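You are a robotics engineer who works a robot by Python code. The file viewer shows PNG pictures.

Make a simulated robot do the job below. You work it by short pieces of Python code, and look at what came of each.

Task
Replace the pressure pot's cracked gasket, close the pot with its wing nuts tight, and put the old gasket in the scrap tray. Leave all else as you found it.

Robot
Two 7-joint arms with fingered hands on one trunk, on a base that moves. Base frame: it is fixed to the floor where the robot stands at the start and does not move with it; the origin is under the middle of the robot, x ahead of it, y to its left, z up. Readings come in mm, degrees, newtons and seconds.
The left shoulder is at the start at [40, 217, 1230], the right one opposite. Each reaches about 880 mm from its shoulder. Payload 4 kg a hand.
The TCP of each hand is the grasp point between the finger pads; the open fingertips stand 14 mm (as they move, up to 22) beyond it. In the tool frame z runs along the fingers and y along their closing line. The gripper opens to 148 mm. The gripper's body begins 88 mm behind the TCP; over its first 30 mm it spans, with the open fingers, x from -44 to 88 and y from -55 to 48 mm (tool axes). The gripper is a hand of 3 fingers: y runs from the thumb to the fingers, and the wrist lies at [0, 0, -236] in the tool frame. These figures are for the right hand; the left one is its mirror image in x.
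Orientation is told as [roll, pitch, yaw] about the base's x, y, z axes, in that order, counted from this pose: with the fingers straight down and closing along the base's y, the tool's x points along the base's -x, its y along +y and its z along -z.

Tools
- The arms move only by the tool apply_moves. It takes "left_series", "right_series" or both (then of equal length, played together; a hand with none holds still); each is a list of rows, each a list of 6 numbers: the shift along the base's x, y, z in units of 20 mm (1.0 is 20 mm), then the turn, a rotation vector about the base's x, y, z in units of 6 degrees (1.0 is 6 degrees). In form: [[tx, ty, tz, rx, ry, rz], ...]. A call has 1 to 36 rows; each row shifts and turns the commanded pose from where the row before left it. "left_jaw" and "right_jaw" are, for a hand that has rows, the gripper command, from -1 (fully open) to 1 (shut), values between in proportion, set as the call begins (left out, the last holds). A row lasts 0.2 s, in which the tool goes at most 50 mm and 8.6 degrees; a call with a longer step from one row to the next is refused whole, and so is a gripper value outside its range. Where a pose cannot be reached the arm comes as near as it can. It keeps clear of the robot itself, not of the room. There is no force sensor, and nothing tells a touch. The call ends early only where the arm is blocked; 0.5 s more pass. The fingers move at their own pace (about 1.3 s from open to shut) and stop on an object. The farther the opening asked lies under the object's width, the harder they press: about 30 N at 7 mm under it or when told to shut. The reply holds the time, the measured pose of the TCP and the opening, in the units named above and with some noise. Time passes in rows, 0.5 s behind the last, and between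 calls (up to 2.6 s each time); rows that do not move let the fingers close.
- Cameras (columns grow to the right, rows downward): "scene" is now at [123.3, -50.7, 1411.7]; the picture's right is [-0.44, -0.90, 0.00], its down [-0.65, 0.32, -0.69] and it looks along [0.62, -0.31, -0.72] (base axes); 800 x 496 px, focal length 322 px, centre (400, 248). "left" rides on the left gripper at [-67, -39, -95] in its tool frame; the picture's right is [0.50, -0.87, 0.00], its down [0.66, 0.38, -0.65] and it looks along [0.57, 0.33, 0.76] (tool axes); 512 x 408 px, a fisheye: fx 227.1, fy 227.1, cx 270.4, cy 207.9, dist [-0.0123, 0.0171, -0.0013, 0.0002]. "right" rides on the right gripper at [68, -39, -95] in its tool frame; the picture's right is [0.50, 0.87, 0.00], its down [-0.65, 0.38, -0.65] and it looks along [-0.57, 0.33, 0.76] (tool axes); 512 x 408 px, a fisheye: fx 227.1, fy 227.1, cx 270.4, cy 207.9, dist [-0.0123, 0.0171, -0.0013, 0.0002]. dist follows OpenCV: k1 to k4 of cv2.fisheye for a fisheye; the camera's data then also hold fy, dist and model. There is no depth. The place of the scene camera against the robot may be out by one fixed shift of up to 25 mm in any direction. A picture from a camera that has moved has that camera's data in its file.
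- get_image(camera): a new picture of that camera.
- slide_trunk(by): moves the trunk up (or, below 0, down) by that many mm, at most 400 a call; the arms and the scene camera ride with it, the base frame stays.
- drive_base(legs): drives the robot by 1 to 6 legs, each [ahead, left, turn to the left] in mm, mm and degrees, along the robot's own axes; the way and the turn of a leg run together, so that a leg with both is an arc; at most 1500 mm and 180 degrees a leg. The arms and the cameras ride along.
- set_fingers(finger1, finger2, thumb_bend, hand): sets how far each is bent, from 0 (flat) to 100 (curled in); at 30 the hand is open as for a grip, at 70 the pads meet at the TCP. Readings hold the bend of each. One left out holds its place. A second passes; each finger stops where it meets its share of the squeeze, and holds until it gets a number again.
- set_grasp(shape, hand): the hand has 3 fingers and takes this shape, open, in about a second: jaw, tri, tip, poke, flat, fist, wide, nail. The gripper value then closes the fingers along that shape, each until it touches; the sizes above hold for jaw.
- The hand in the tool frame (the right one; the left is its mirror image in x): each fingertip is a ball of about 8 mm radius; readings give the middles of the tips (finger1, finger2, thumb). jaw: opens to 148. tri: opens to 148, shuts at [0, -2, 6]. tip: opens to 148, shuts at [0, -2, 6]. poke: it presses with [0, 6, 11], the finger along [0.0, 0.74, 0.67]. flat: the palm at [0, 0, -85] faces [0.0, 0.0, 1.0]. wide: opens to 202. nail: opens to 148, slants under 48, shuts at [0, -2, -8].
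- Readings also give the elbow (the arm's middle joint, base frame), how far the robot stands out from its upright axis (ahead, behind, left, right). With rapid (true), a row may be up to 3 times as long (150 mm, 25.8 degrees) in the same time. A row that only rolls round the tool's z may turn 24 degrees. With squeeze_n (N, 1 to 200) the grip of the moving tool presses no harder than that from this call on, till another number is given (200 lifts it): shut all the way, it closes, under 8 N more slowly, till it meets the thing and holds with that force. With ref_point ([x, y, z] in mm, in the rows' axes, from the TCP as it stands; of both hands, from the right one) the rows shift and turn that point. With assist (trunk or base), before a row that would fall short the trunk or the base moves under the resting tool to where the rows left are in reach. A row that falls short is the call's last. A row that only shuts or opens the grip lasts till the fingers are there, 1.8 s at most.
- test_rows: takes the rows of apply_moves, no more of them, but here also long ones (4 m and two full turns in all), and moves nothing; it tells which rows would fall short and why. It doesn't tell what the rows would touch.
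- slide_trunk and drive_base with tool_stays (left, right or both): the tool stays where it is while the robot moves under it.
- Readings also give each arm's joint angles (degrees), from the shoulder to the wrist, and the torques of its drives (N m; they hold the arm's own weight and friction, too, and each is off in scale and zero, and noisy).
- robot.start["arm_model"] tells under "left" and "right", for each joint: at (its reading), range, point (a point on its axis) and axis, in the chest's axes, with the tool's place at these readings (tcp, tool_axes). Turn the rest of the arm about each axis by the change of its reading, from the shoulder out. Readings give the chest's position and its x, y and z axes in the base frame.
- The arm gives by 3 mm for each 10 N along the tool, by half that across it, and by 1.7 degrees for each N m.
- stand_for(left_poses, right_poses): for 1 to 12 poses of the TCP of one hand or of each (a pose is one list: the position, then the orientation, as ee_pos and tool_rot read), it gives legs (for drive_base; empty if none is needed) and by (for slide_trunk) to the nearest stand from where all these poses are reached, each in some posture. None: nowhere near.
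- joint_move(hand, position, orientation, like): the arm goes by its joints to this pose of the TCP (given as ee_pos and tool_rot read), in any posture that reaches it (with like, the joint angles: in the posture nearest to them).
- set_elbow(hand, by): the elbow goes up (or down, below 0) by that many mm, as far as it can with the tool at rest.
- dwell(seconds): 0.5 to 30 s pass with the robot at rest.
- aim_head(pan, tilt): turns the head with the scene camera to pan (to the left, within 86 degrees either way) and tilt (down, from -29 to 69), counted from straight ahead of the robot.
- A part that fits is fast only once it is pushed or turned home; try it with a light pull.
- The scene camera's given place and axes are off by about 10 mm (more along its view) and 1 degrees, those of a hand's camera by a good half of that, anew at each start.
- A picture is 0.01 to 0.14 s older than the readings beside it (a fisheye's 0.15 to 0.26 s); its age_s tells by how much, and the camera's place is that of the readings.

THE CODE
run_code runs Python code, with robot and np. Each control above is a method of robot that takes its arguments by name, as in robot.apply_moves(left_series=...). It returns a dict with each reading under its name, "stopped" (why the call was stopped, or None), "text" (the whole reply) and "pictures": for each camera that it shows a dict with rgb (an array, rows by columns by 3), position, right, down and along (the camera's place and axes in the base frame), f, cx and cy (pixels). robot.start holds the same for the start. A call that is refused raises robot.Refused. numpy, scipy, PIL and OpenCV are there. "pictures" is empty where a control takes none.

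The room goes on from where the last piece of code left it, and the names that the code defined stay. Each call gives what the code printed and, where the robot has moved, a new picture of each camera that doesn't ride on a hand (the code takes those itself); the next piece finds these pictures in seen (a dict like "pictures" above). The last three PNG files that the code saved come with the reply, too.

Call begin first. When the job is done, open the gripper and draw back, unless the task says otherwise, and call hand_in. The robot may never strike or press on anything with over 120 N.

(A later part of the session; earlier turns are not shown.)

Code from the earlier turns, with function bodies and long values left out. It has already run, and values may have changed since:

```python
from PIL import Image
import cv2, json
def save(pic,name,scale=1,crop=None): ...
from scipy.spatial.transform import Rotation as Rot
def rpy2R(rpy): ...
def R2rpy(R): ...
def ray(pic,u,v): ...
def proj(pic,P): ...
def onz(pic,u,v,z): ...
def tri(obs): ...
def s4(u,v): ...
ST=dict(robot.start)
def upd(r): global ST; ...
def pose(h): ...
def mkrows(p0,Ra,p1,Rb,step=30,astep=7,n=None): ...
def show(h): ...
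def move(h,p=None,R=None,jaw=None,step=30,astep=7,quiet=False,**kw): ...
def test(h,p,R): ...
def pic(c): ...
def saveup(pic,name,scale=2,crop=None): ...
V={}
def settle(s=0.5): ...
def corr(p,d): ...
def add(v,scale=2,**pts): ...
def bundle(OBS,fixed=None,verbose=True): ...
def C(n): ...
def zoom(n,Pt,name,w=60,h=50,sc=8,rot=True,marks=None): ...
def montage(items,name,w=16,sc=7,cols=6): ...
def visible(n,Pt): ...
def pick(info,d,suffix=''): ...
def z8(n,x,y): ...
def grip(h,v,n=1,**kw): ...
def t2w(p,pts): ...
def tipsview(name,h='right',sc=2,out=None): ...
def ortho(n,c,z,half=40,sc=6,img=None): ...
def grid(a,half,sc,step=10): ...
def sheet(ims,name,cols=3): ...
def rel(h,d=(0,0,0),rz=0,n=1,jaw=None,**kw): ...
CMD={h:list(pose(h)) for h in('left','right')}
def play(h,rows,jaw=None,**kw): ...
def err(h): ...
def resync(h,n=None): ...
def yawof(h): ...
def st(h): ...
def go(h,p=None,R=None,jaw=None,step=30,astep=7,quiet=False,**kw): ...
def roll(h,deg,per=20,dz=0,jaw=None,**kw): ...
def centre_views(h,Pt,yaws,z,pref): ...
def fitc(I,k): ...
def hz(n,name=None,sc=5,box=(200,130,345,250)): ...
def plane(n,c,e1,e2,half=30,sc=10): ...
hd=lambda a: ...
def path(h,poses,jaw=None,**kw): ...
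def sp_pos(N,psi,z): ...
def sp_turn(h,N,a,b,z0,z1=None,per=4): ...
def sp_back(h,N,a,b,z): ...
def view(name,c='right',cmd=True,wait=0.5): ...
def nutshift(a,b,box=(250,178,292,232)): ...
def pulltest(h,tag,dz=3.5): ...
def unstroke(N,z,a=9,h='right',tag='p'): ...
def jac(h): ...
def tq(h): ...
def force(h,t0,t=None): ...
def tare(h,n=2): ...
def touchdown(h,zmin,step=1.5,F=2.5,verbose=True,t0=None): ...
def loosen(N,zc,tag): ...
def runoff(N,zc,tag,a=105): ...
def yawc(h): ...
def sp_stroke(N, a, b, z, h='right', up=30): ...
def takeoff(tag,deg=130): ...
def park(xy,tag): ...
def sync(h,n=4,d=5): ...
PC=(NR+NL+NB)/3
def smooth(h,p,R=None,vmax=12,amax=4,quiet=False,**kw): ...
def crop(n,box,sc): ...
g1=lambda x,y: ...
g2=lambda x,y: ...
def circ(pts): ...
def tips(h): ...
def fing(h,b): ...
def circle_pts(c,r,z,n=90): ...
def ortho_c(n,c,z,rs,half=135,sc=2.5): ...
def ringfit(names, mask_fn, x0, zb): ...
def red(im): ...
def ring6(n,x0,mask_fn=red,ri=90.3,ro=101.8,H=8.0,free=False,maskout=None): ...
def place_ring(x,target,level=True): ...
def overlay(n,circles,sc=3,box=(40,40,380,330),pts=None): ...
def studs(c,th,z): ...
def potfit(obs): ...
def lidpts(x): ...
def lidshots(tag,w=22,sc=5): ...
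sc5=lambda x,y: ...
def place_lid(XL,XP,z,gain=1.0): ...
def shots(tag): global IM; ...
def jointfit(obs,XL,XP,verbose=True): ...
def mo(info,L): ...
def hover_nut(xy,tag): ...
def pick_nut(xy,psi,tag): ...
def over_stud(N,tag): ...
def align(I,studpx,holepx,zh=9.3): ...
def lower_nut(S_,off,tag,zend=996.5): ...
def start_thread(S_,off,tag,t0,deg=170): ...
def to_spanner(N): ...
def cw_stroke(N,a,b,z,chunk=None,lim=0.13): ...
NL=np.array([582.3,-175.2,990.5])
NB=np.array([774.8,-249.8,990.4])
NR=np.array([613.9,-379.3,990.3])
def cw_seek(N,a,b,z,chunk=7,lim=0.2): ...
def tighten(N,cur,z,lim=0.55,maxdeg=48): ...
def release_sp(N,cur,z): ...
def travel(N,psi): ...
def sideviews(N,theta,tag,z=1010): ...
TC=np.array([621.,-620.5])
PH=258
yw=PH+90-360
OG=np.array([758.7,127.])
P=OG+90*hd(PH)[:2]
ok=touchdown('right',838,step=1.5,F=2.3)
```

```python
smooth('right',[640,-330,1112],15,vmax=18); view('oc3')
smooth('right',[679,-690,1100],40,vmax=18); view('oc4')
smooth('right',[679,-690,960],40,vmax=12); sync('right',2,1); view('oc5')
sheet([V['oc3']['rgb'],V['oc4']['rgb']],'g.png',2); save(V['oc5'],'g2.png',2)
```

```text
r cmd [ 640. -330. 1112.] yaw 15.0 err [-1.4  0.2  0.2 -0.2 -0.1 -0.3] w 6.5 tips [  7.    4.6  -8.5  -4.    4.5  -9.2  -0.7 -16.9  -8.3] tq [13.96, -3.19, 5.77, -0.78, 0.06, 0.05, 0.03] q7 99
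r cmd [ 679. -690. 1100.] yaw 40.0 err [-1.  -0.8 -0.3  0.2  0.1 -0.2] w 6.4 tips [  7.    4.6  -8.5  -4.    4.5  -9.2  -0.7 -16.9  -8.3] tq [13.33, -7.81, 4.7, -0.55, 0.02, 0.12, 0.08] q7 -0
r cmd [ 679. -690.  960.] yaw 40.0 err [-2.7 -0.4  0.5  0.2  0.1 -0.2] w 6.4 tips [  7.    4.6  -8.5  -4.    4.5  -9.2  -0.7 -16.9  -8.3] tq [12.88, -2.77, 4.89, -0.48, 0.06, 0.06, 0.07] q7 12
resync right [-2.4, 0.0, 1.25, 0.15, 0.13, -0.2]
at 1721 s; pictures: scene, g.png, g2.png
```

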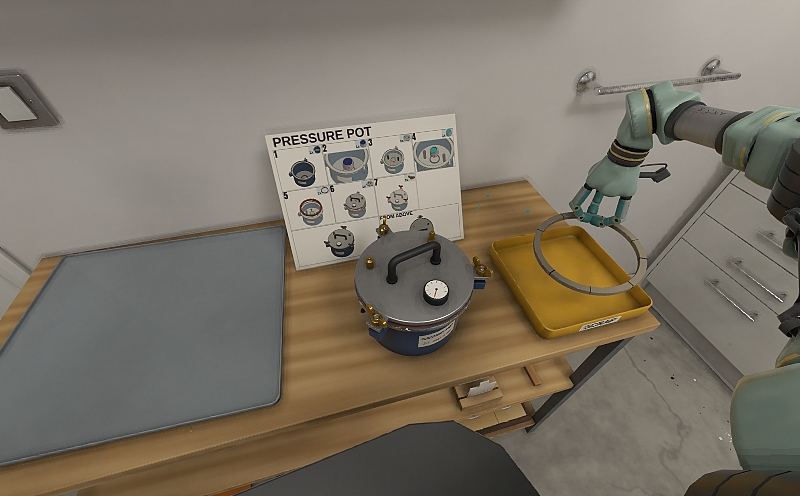

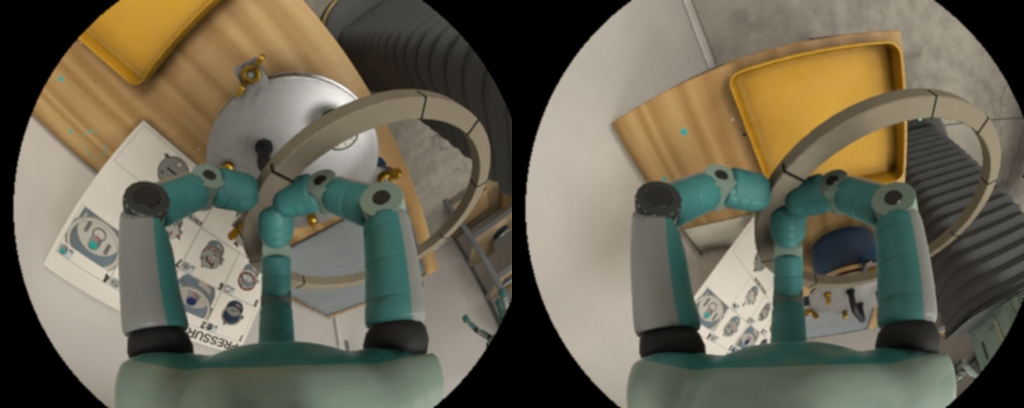

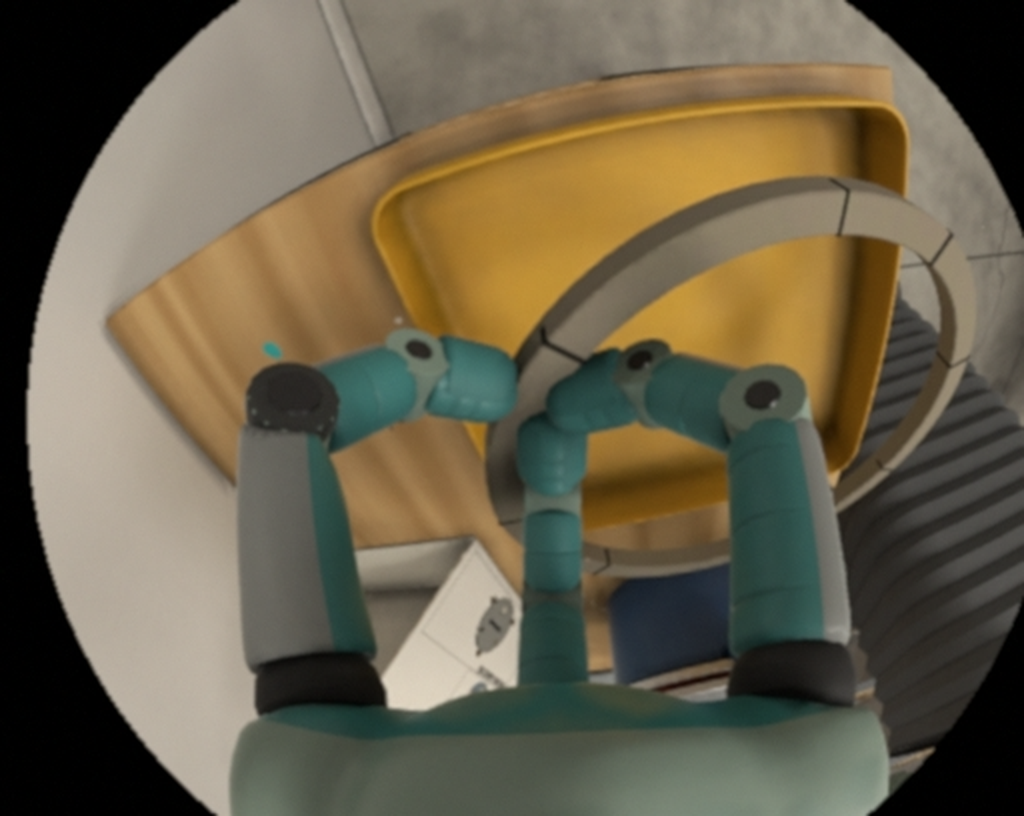

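```python
from scipy.optimize import least_squares
obs=[(-116.8,101.5,543,340),(-116.8,90,582,362),(-164,90,840,236),(-164,101.5,848,191),(168.7,90,932,264),(168.7,101.5,951,234),(126.2,90,938,353),(126.2,101.5,967,362),(81,90,878,460),(81,101.5,890,468),(-67.5,101.5,502,523)]
pic=C('oc5')
L=np.array([[r*np.cos(np.radians(a)),r*np.sin(np.radians(a)),0] for a,r,u,v in obs]); UV=np.array([[u/2,v/2] for a,r,u,v in obs])
def f(x): return (proj(pic,Rot.from_rotvec(x[3:]).apply(L)+x[:3])-UV).ravel()
s=least_squares(f,np.r_[620,-620,950,0,0,np.radians(52)]); print(s.x[:3],Rot.from_rotvec(s.x[3:]).as_matrix()[:,2],np.abs(s.fun).max(), CMD['right'][0])
t=np.radians(np.arange(0,360,10)); RP=Rot.from_rotvec(s.x[3:]).apply(np.c_[101.8*np.cos(t),101.8*np.sin(t),0*t])+s.x[:3]
print(RP.min(0),RP.max(0))
a=ortho('oc5',TC,878,170,2.5).copy()
for q in RP: cv2.circle(a,(int((170-(q[1]-TC[1]))*2.5),int((170-(q[0]-TC[0]))*2.5)),2,(0,0,255),-1)
b=ortho('tray1',TC,878,170,2.5).copy()
for q in RP: cv2.circle(b,(int((170-(q[1]-TC[1]))*2.5),int((170-(q[0]-TC[0]))*2.5)),2,(0,0,255),-1)
sheet([grid(a,170,2.5,20),grid(b,170,2.5,20)],'g.png',2)
```

```text
[ 611.6 -631.2  950.3] [-0.1  0.2  1. ] 5.198872881537824 [ 676.6 -690.   961.2]
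[ 510.  -731.6  932.5] [ 713.2 -530.8  968.2]
at 1721 s; pictures: g.png
```

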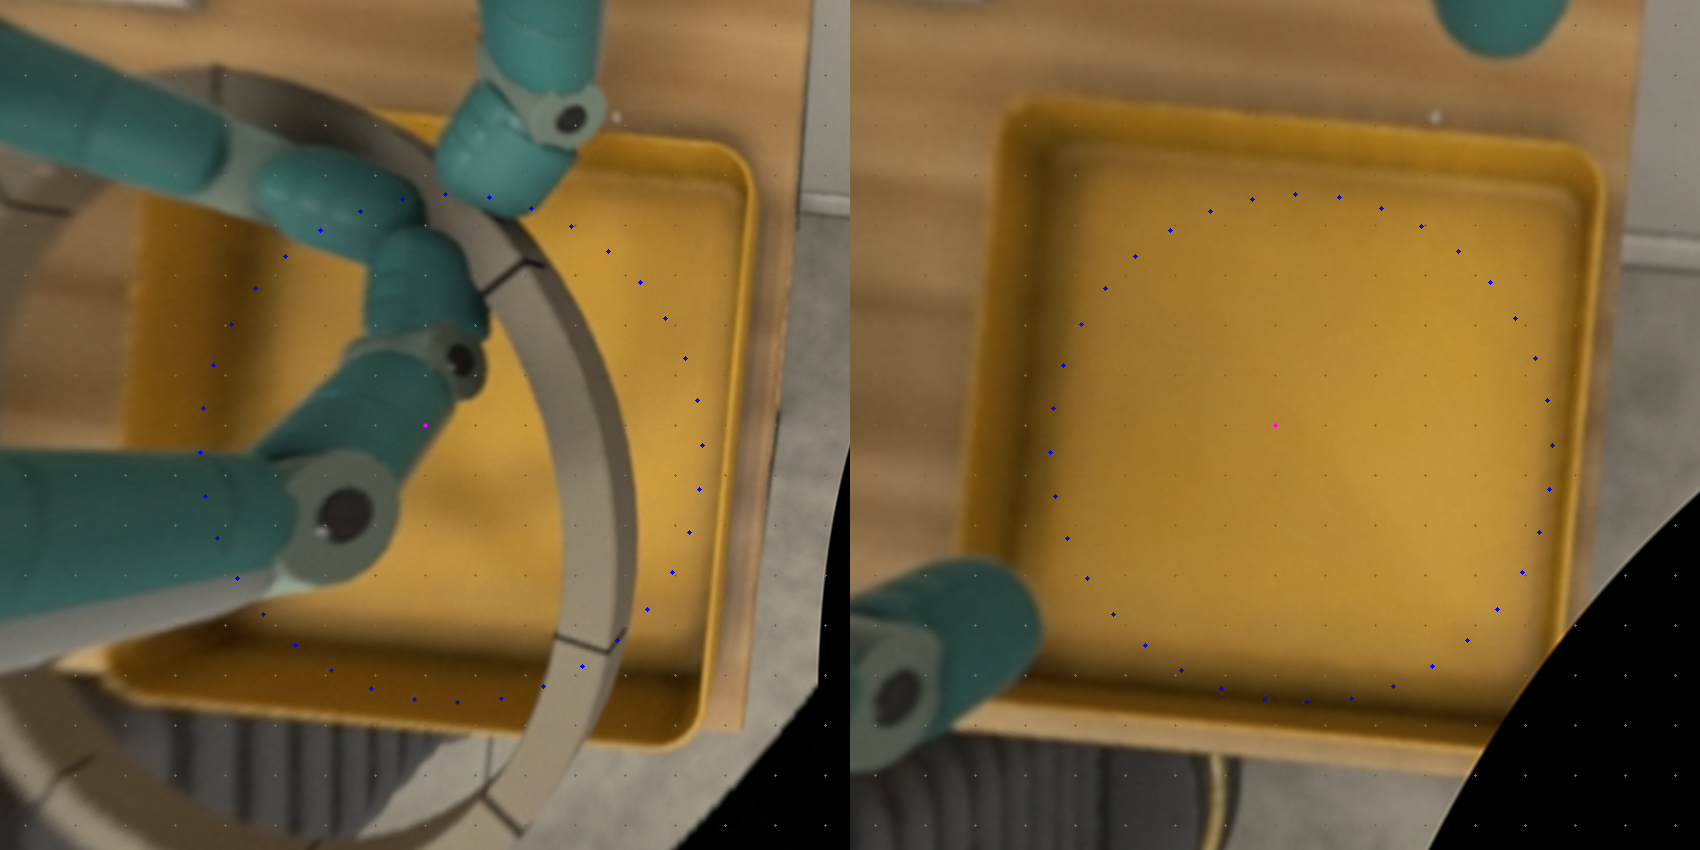

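```python
smooth('right',[686,-679.5,925],40,vmax=8); view('oc6')
smooth('right',[686,-679.5,888],40,vmax=6); view('oc7')
save(V['oc7'],'g2.png',2); print(ST['right_elbow'])
```

```text
r cmd [ 686.  -679.5  925. ] yaw 40.0 err [-0.5 -0.3 -1.7 -0.1  0.   0.3] w 6.4 tips [  7.    4.6  -8.5  -4.    4.5  -9.2  -0.7 -16.9  -8.3] tq [13.01, -1.64, 4.69, -1.07, 0.17, 0.02, 0.0] q7 14
r cmd [ 686.  -679.5  888. ] yaw 40.0 err [-0.4 -0.7 -0.8 -0.1 -0.1  0.3] w 6.4 tips [  7.    4.6  -8.5  -4.    4.5  -9.2  -0.7 -16.9  -8.3] tq [13.2, 0.79, 4.46, -0.91, 0.15, -0.03, 0.07] q7 14
[432.4, -600.8, 1213.4]
at 1727 s; pictures: scene, g2.png
```

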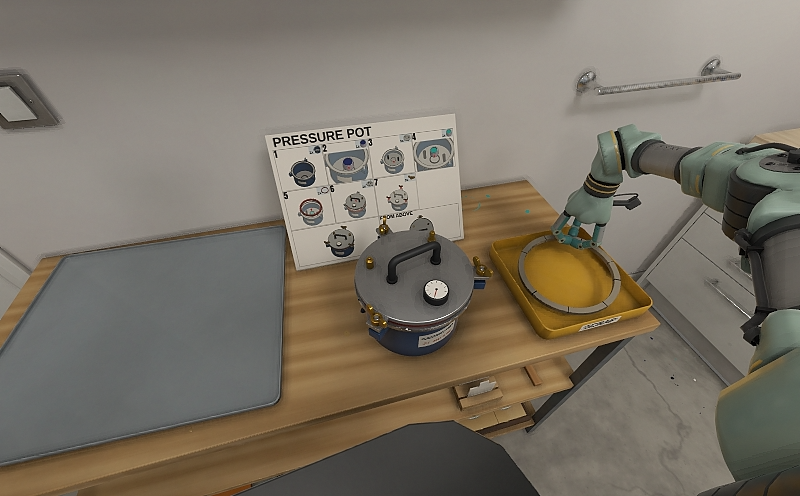

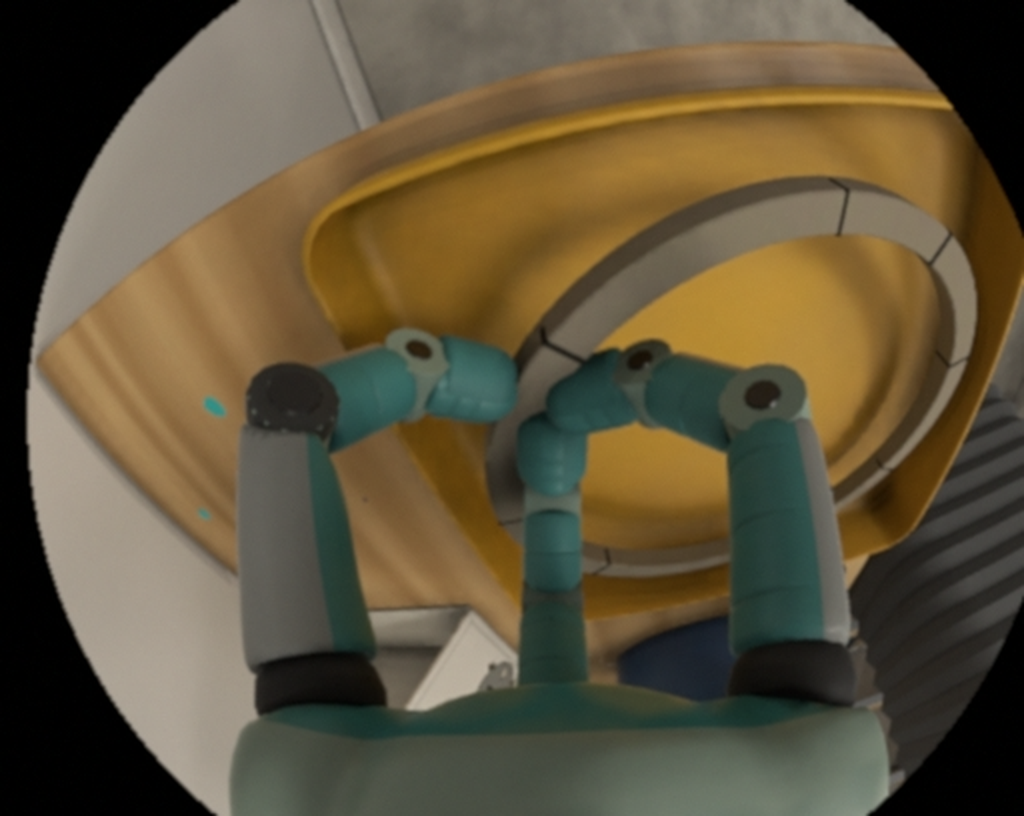

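```python
smooth('right',[685,-678.5,862],40,vmax=5); view('oc8')
ok=touchdown('right',841,step=2,F=2.3); print(ok); view('oc9'); st('right')
sheet([V['oc8']['rgb'],V['oc9']['rgb']],'g.png',2)
```

```text
r cmd [ 685.  -678.5  862. ] yaw 40.0 err [ 1.3 -0.6 -1.1  0.1  0.2  0.2] w 6.4 tips [  7.1   3.7  -7.4  -4.    4.5  -9.2  -0.7 -16.9  -8.3] tq [13.13, 2.03, 4.19, -0.68, 0.17, -0.05, 0.02] q7 15
z 858.0 F [-0.4  0.1  0. ] ez -1.1
z 856.0 F [-0.7  0.1  0.3] ez 0.2
z 854.0 F [-0.4 -0.1  0.7] ez 1.3
z 852.0 F [-0.  -0.  -0.2] ez -0.9
z 850.0 F [-0.7  0.4  0.7] ez 0.9
z 848.0 F [-0.4  0.3  0.6] ez -0.8
z 846.0 F [-0.6  0.5  1. ] ez -1.1
z 844.0 F [-0.1  1.6  4.5] ez 0.6
True
r cmd [ 685.  -678.5  844. ] yaw 40.0 err [ 0.   0.8  0.6 -0.2 -0.2  0.3] w 6.8 tips [  7.1   3.7  -7.4  -4.    4.5  -9.2  -0.1 -17.6  -8. ] tq [12.15, 2.05, 2.97, -1.05, -0.2, -0.36, 0.04] q7 15
at 1736 s; pictures: scene, g.png
```

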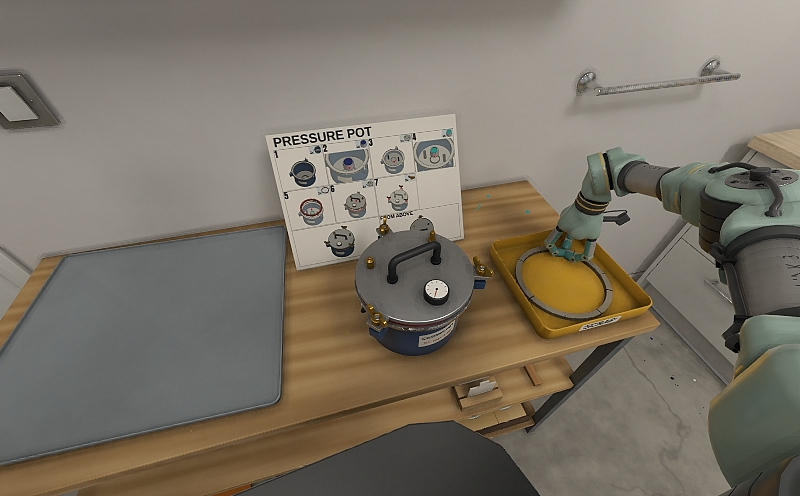

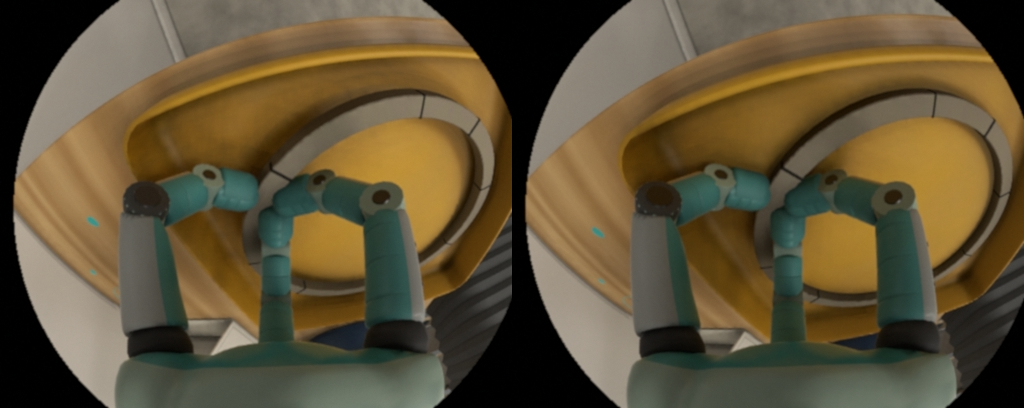

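```python
rel('right',(0,0,2)); grip('right',0.52,n=3); settle(); view('od1')
rel('right',(0,0,24),n=6); view('od2')
go('right',[685,-678.5,1000],40,step=15); view('od3')
sheet([V['od1']['rgb'],V['od2']['rgb'],V['od3']['rgb']],'g.png',3)
```

```text
right jaw 0.52 w 35.8 bend [65.0, 65.0, 54.0] tips [[22.4, 13.3, -7.9], [-22.9, 12.9, -7.3], [-0.5, -26.2, -8.2]]
r cmd [ 685.  -678.5 1000. ] yaw 40.0 err [-0.2 -0.7 -0.2 -0.4  0.   0.3] w 35.8 tips [ 22.4  13.3  -7.9 -22.9  12.9  -7.3  -0.5 -26.2  -8.2] tq [13.09, -4.66, 4.53, -0.76, 0.0, 0.08, 0.0] q7 11
at 1744 s; pictures: scene, g.png
```

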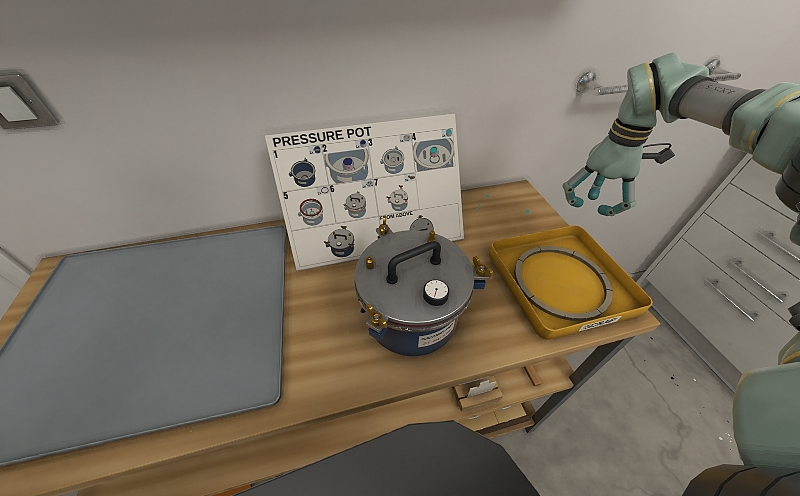

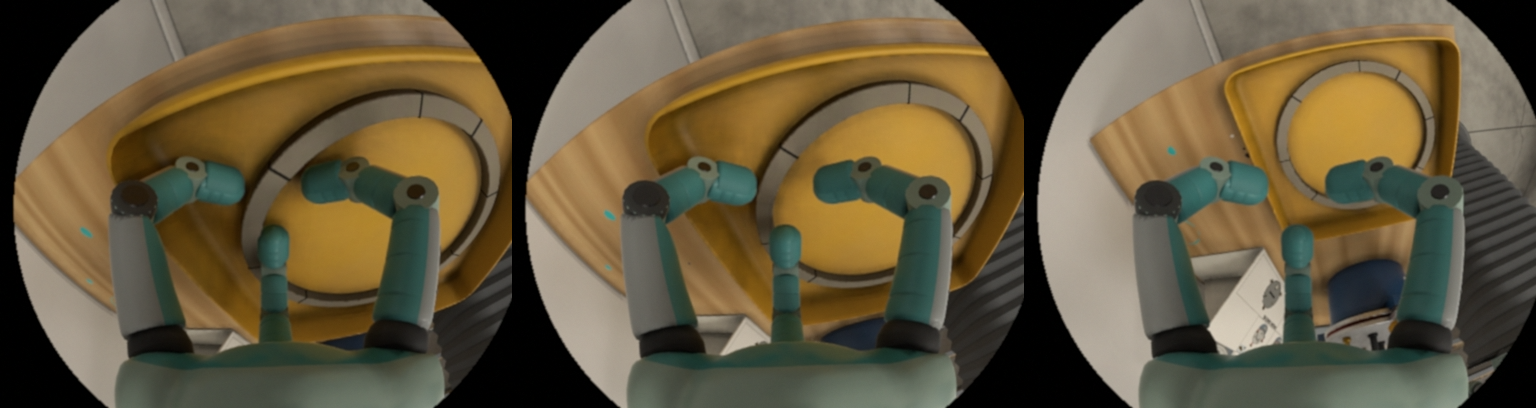

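```python
go('right',[660,-660,1100],40,step=20)
upd(robot.set_grasp(shape='jaw',hand='right')); grip('right',-1,squeeze_n=200)
go('right',[690,-290,1100],30,step=25); sync('right',2,3); view('fin1')
a=ortho('fin1',PC,997,150,3).copy()
for N,th in ((NL,14),(NB,152),(NR,9)):
    for k in (-26,26):
        q=N[:2]+k*hd(th)[:2]; cv2.circle(a,(int((150-(q[1]-PC[1]))*3),int((150-(q[0]-PC[0]))*3)),3,(255,0,255),-1)
Image.fromarray(a).save('g.png'); save(V['fin1'],'g2.png',2)
print(robot.start['pictures'].keys())
Image.fromarray(robot.start['pictures']['scene']['rgb']).save('g3.png')
```

```text
r cmd [ 660. -660. 1100.] yaw 40.0 err [-1.5 -1.   0.8 -0.4 -0.   0.4] w 35.8 tips [ 22.4  13.3  -7.9 -22.9  12.9  -7.3  -0.5 -26.2  -8.2] tq [11.16, -9.01, 5.15, -0.55, 0.13, 0.05, -0.01] q7 8
right jaw -1 w 146.1 bend [30.0, 30.0, 31.0] tips [[71.3, 41.1, 5.8], [-71.3, 40.6, 6.2], [0.8, -81.8, 6.5]]
r cmd [ 690. -290. 1100.] yaw 30.0 err [ 0.6 -0.5 -0.9 -0.1 -0.2 -0. ] w 146.1 tips [ 71.3  41.1   5.8 -71.3  40.6   6.2   0.8 -81.8   6.5] tq [15.18, -2.59, 5.65, -0.96, 0.09, 0.03, 0.0] q7 82
resync right [0.45, -0.6, -0.35, -0.23, -0.19, 0.05]
dict_keys(['scene', 'right', 'left'])
at 1754 s; pictures: scene, g.png, g2.png, g3.png
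```

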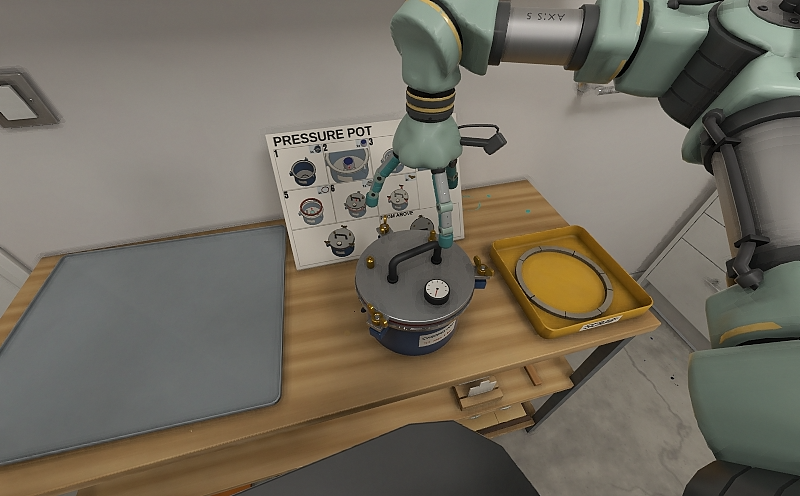

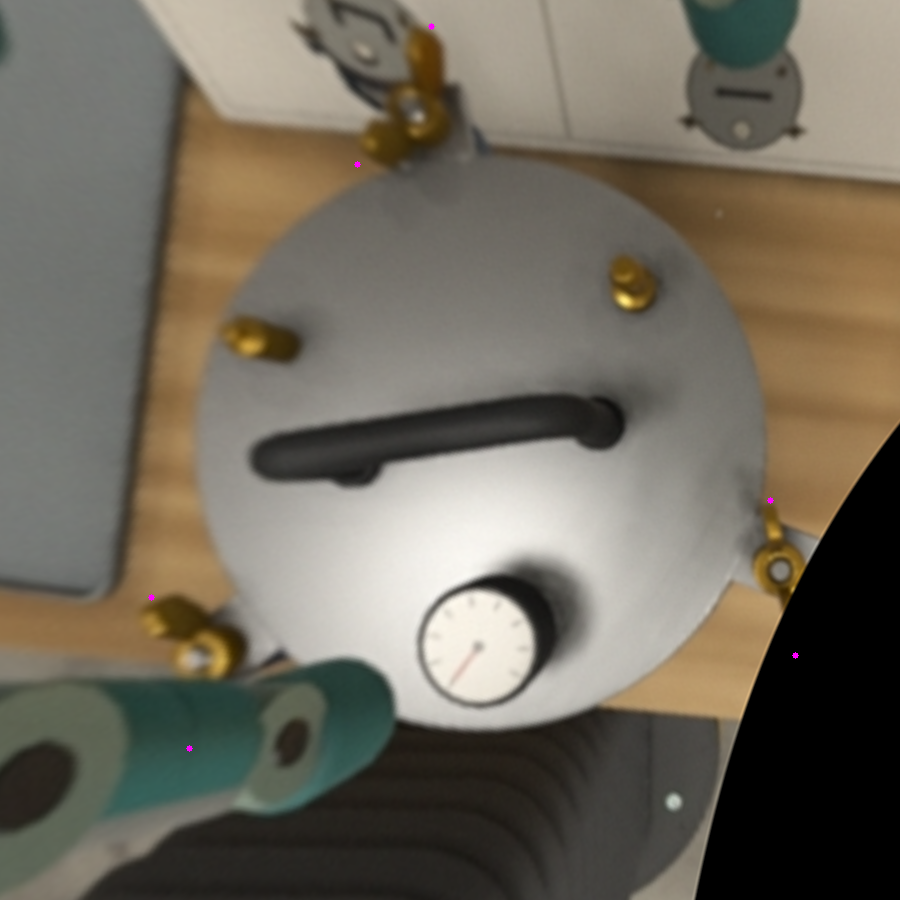

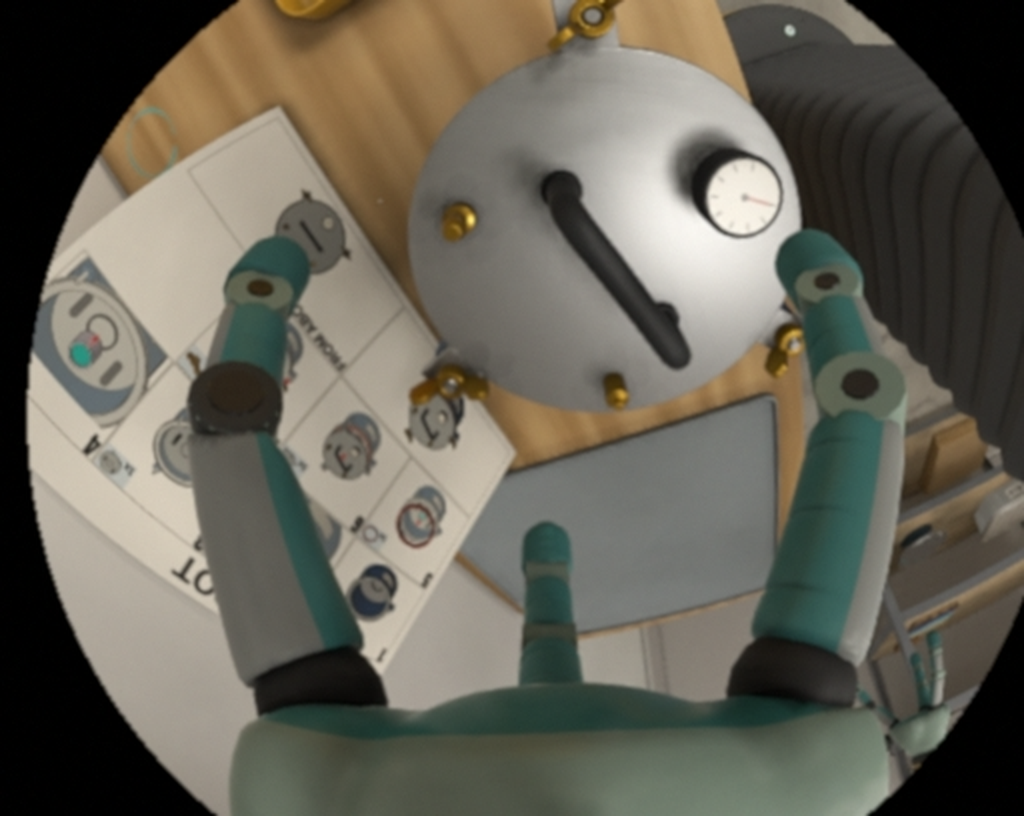

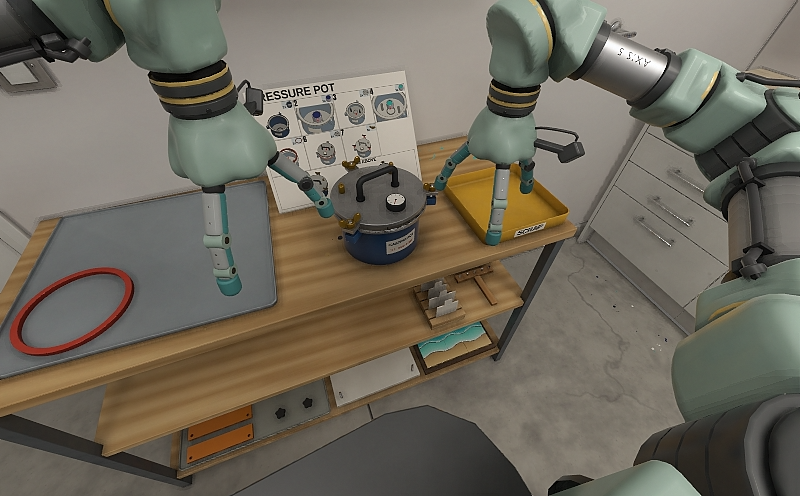

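```python
go('right',[680,-300,1140],30,step=20)
print(test('right',[470,-560,1150],[0,0,30])[:150])
go('right',[470,-560,1150],30,step=25); settle(2); st('left')
r=robot.get_image(camera='scene'); im=r['pictures']['scene']['rgb']
Image.fromarray(im[190:380,330:680]).resize((1400,760),Image.LANCZOS).save('g.png')
```

```text
r cmd [ 680. -300. 1140.] yaw 30.0 err [-1.8  1.1 -1.8  0.1  0.3  0.1] w 146.1 tips [ 71.3  41.1   5.8 -71.3  40.6   6.2   0.8 -81.8   6.5] tq [15.39, -2.46, 5.46, -1.3, 0.16, 0.11, -0.02] q7 78
right hand would fall short: row 9 (row 9: joint 6 at its end (1 is at the shoulder); short by 10.0 mm and 0.0 degrees; another posture of the arm rea
r cmd [ 470. -560. 1150.] yaw 30.0 err [-0.4  0.7 -1.9  0.2  0.   0. ] w 146.1 tips [ 71.3  41.1   5.8 -71.3  40.6   6.2   0.8 -81.8   6.5] tq [4.49, -3.69, 4.91, -0.38, -0.01, 0.1, 0.0] q7 15
l cmd [ 480.  420. 1100.] yaw 90.0 err [ 0.9 -3.4  1.1 -0.1 -0.   0.2] w 147.5 tips [-71.3  41.4   6.4  70.8  40.4   7.   -0.7 -82.    6.5] tq [4.43, -9.02, 4.46, -0.62, -0.03, -0.23, -0.02] q7 -31
at 1762 s; pictures: scene, g.png
```

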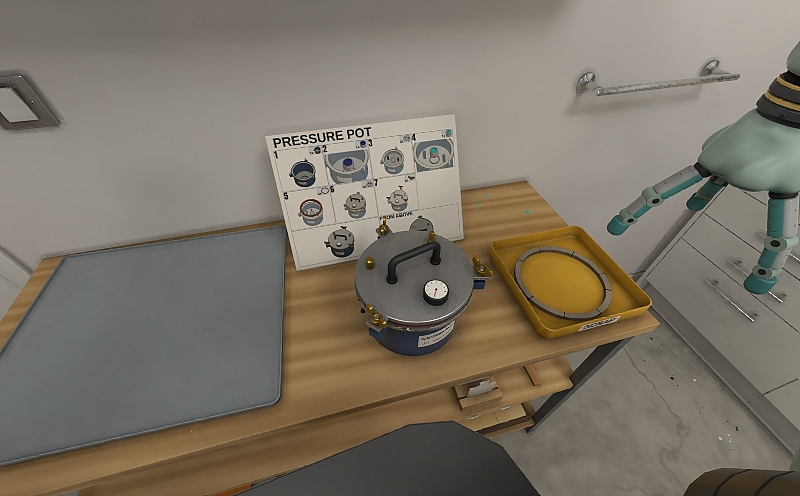

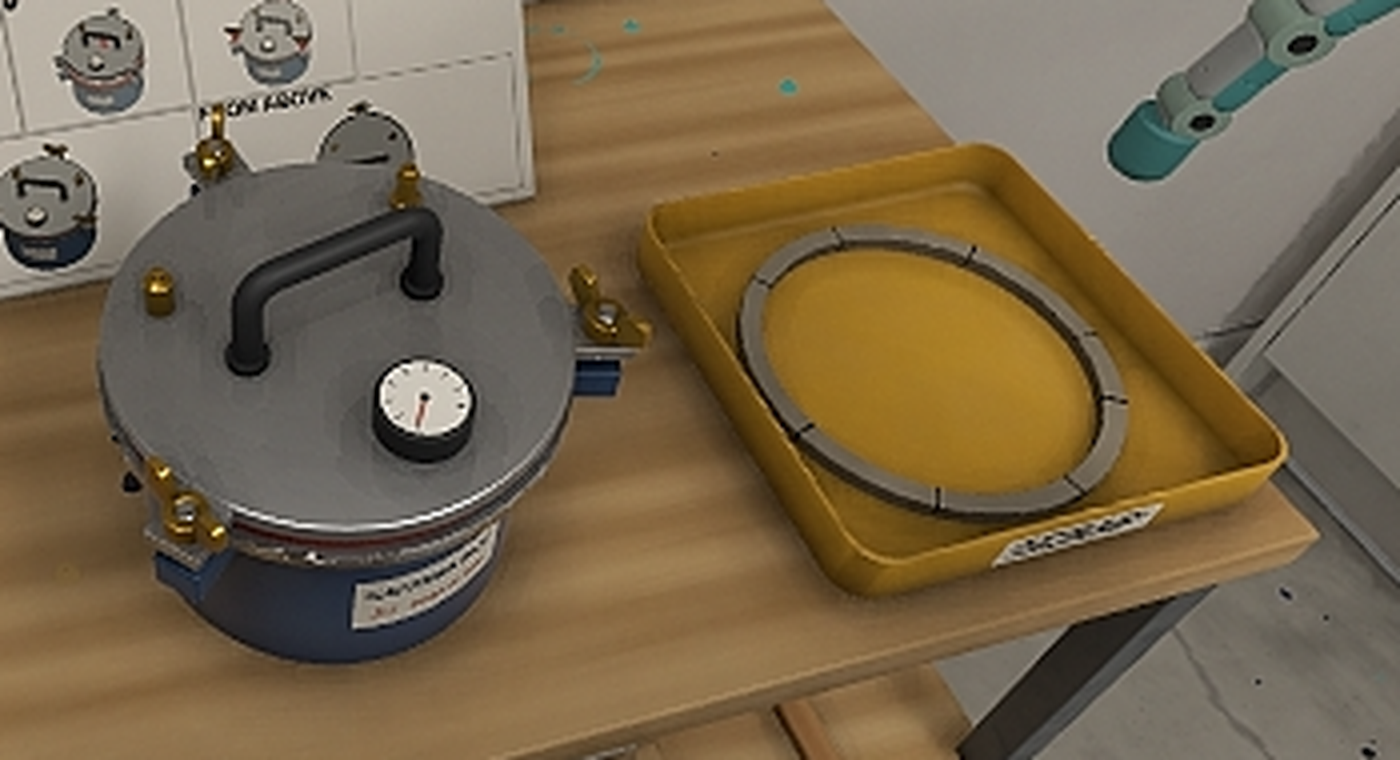

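Request:
hand_in()

```text
Handed in.
```

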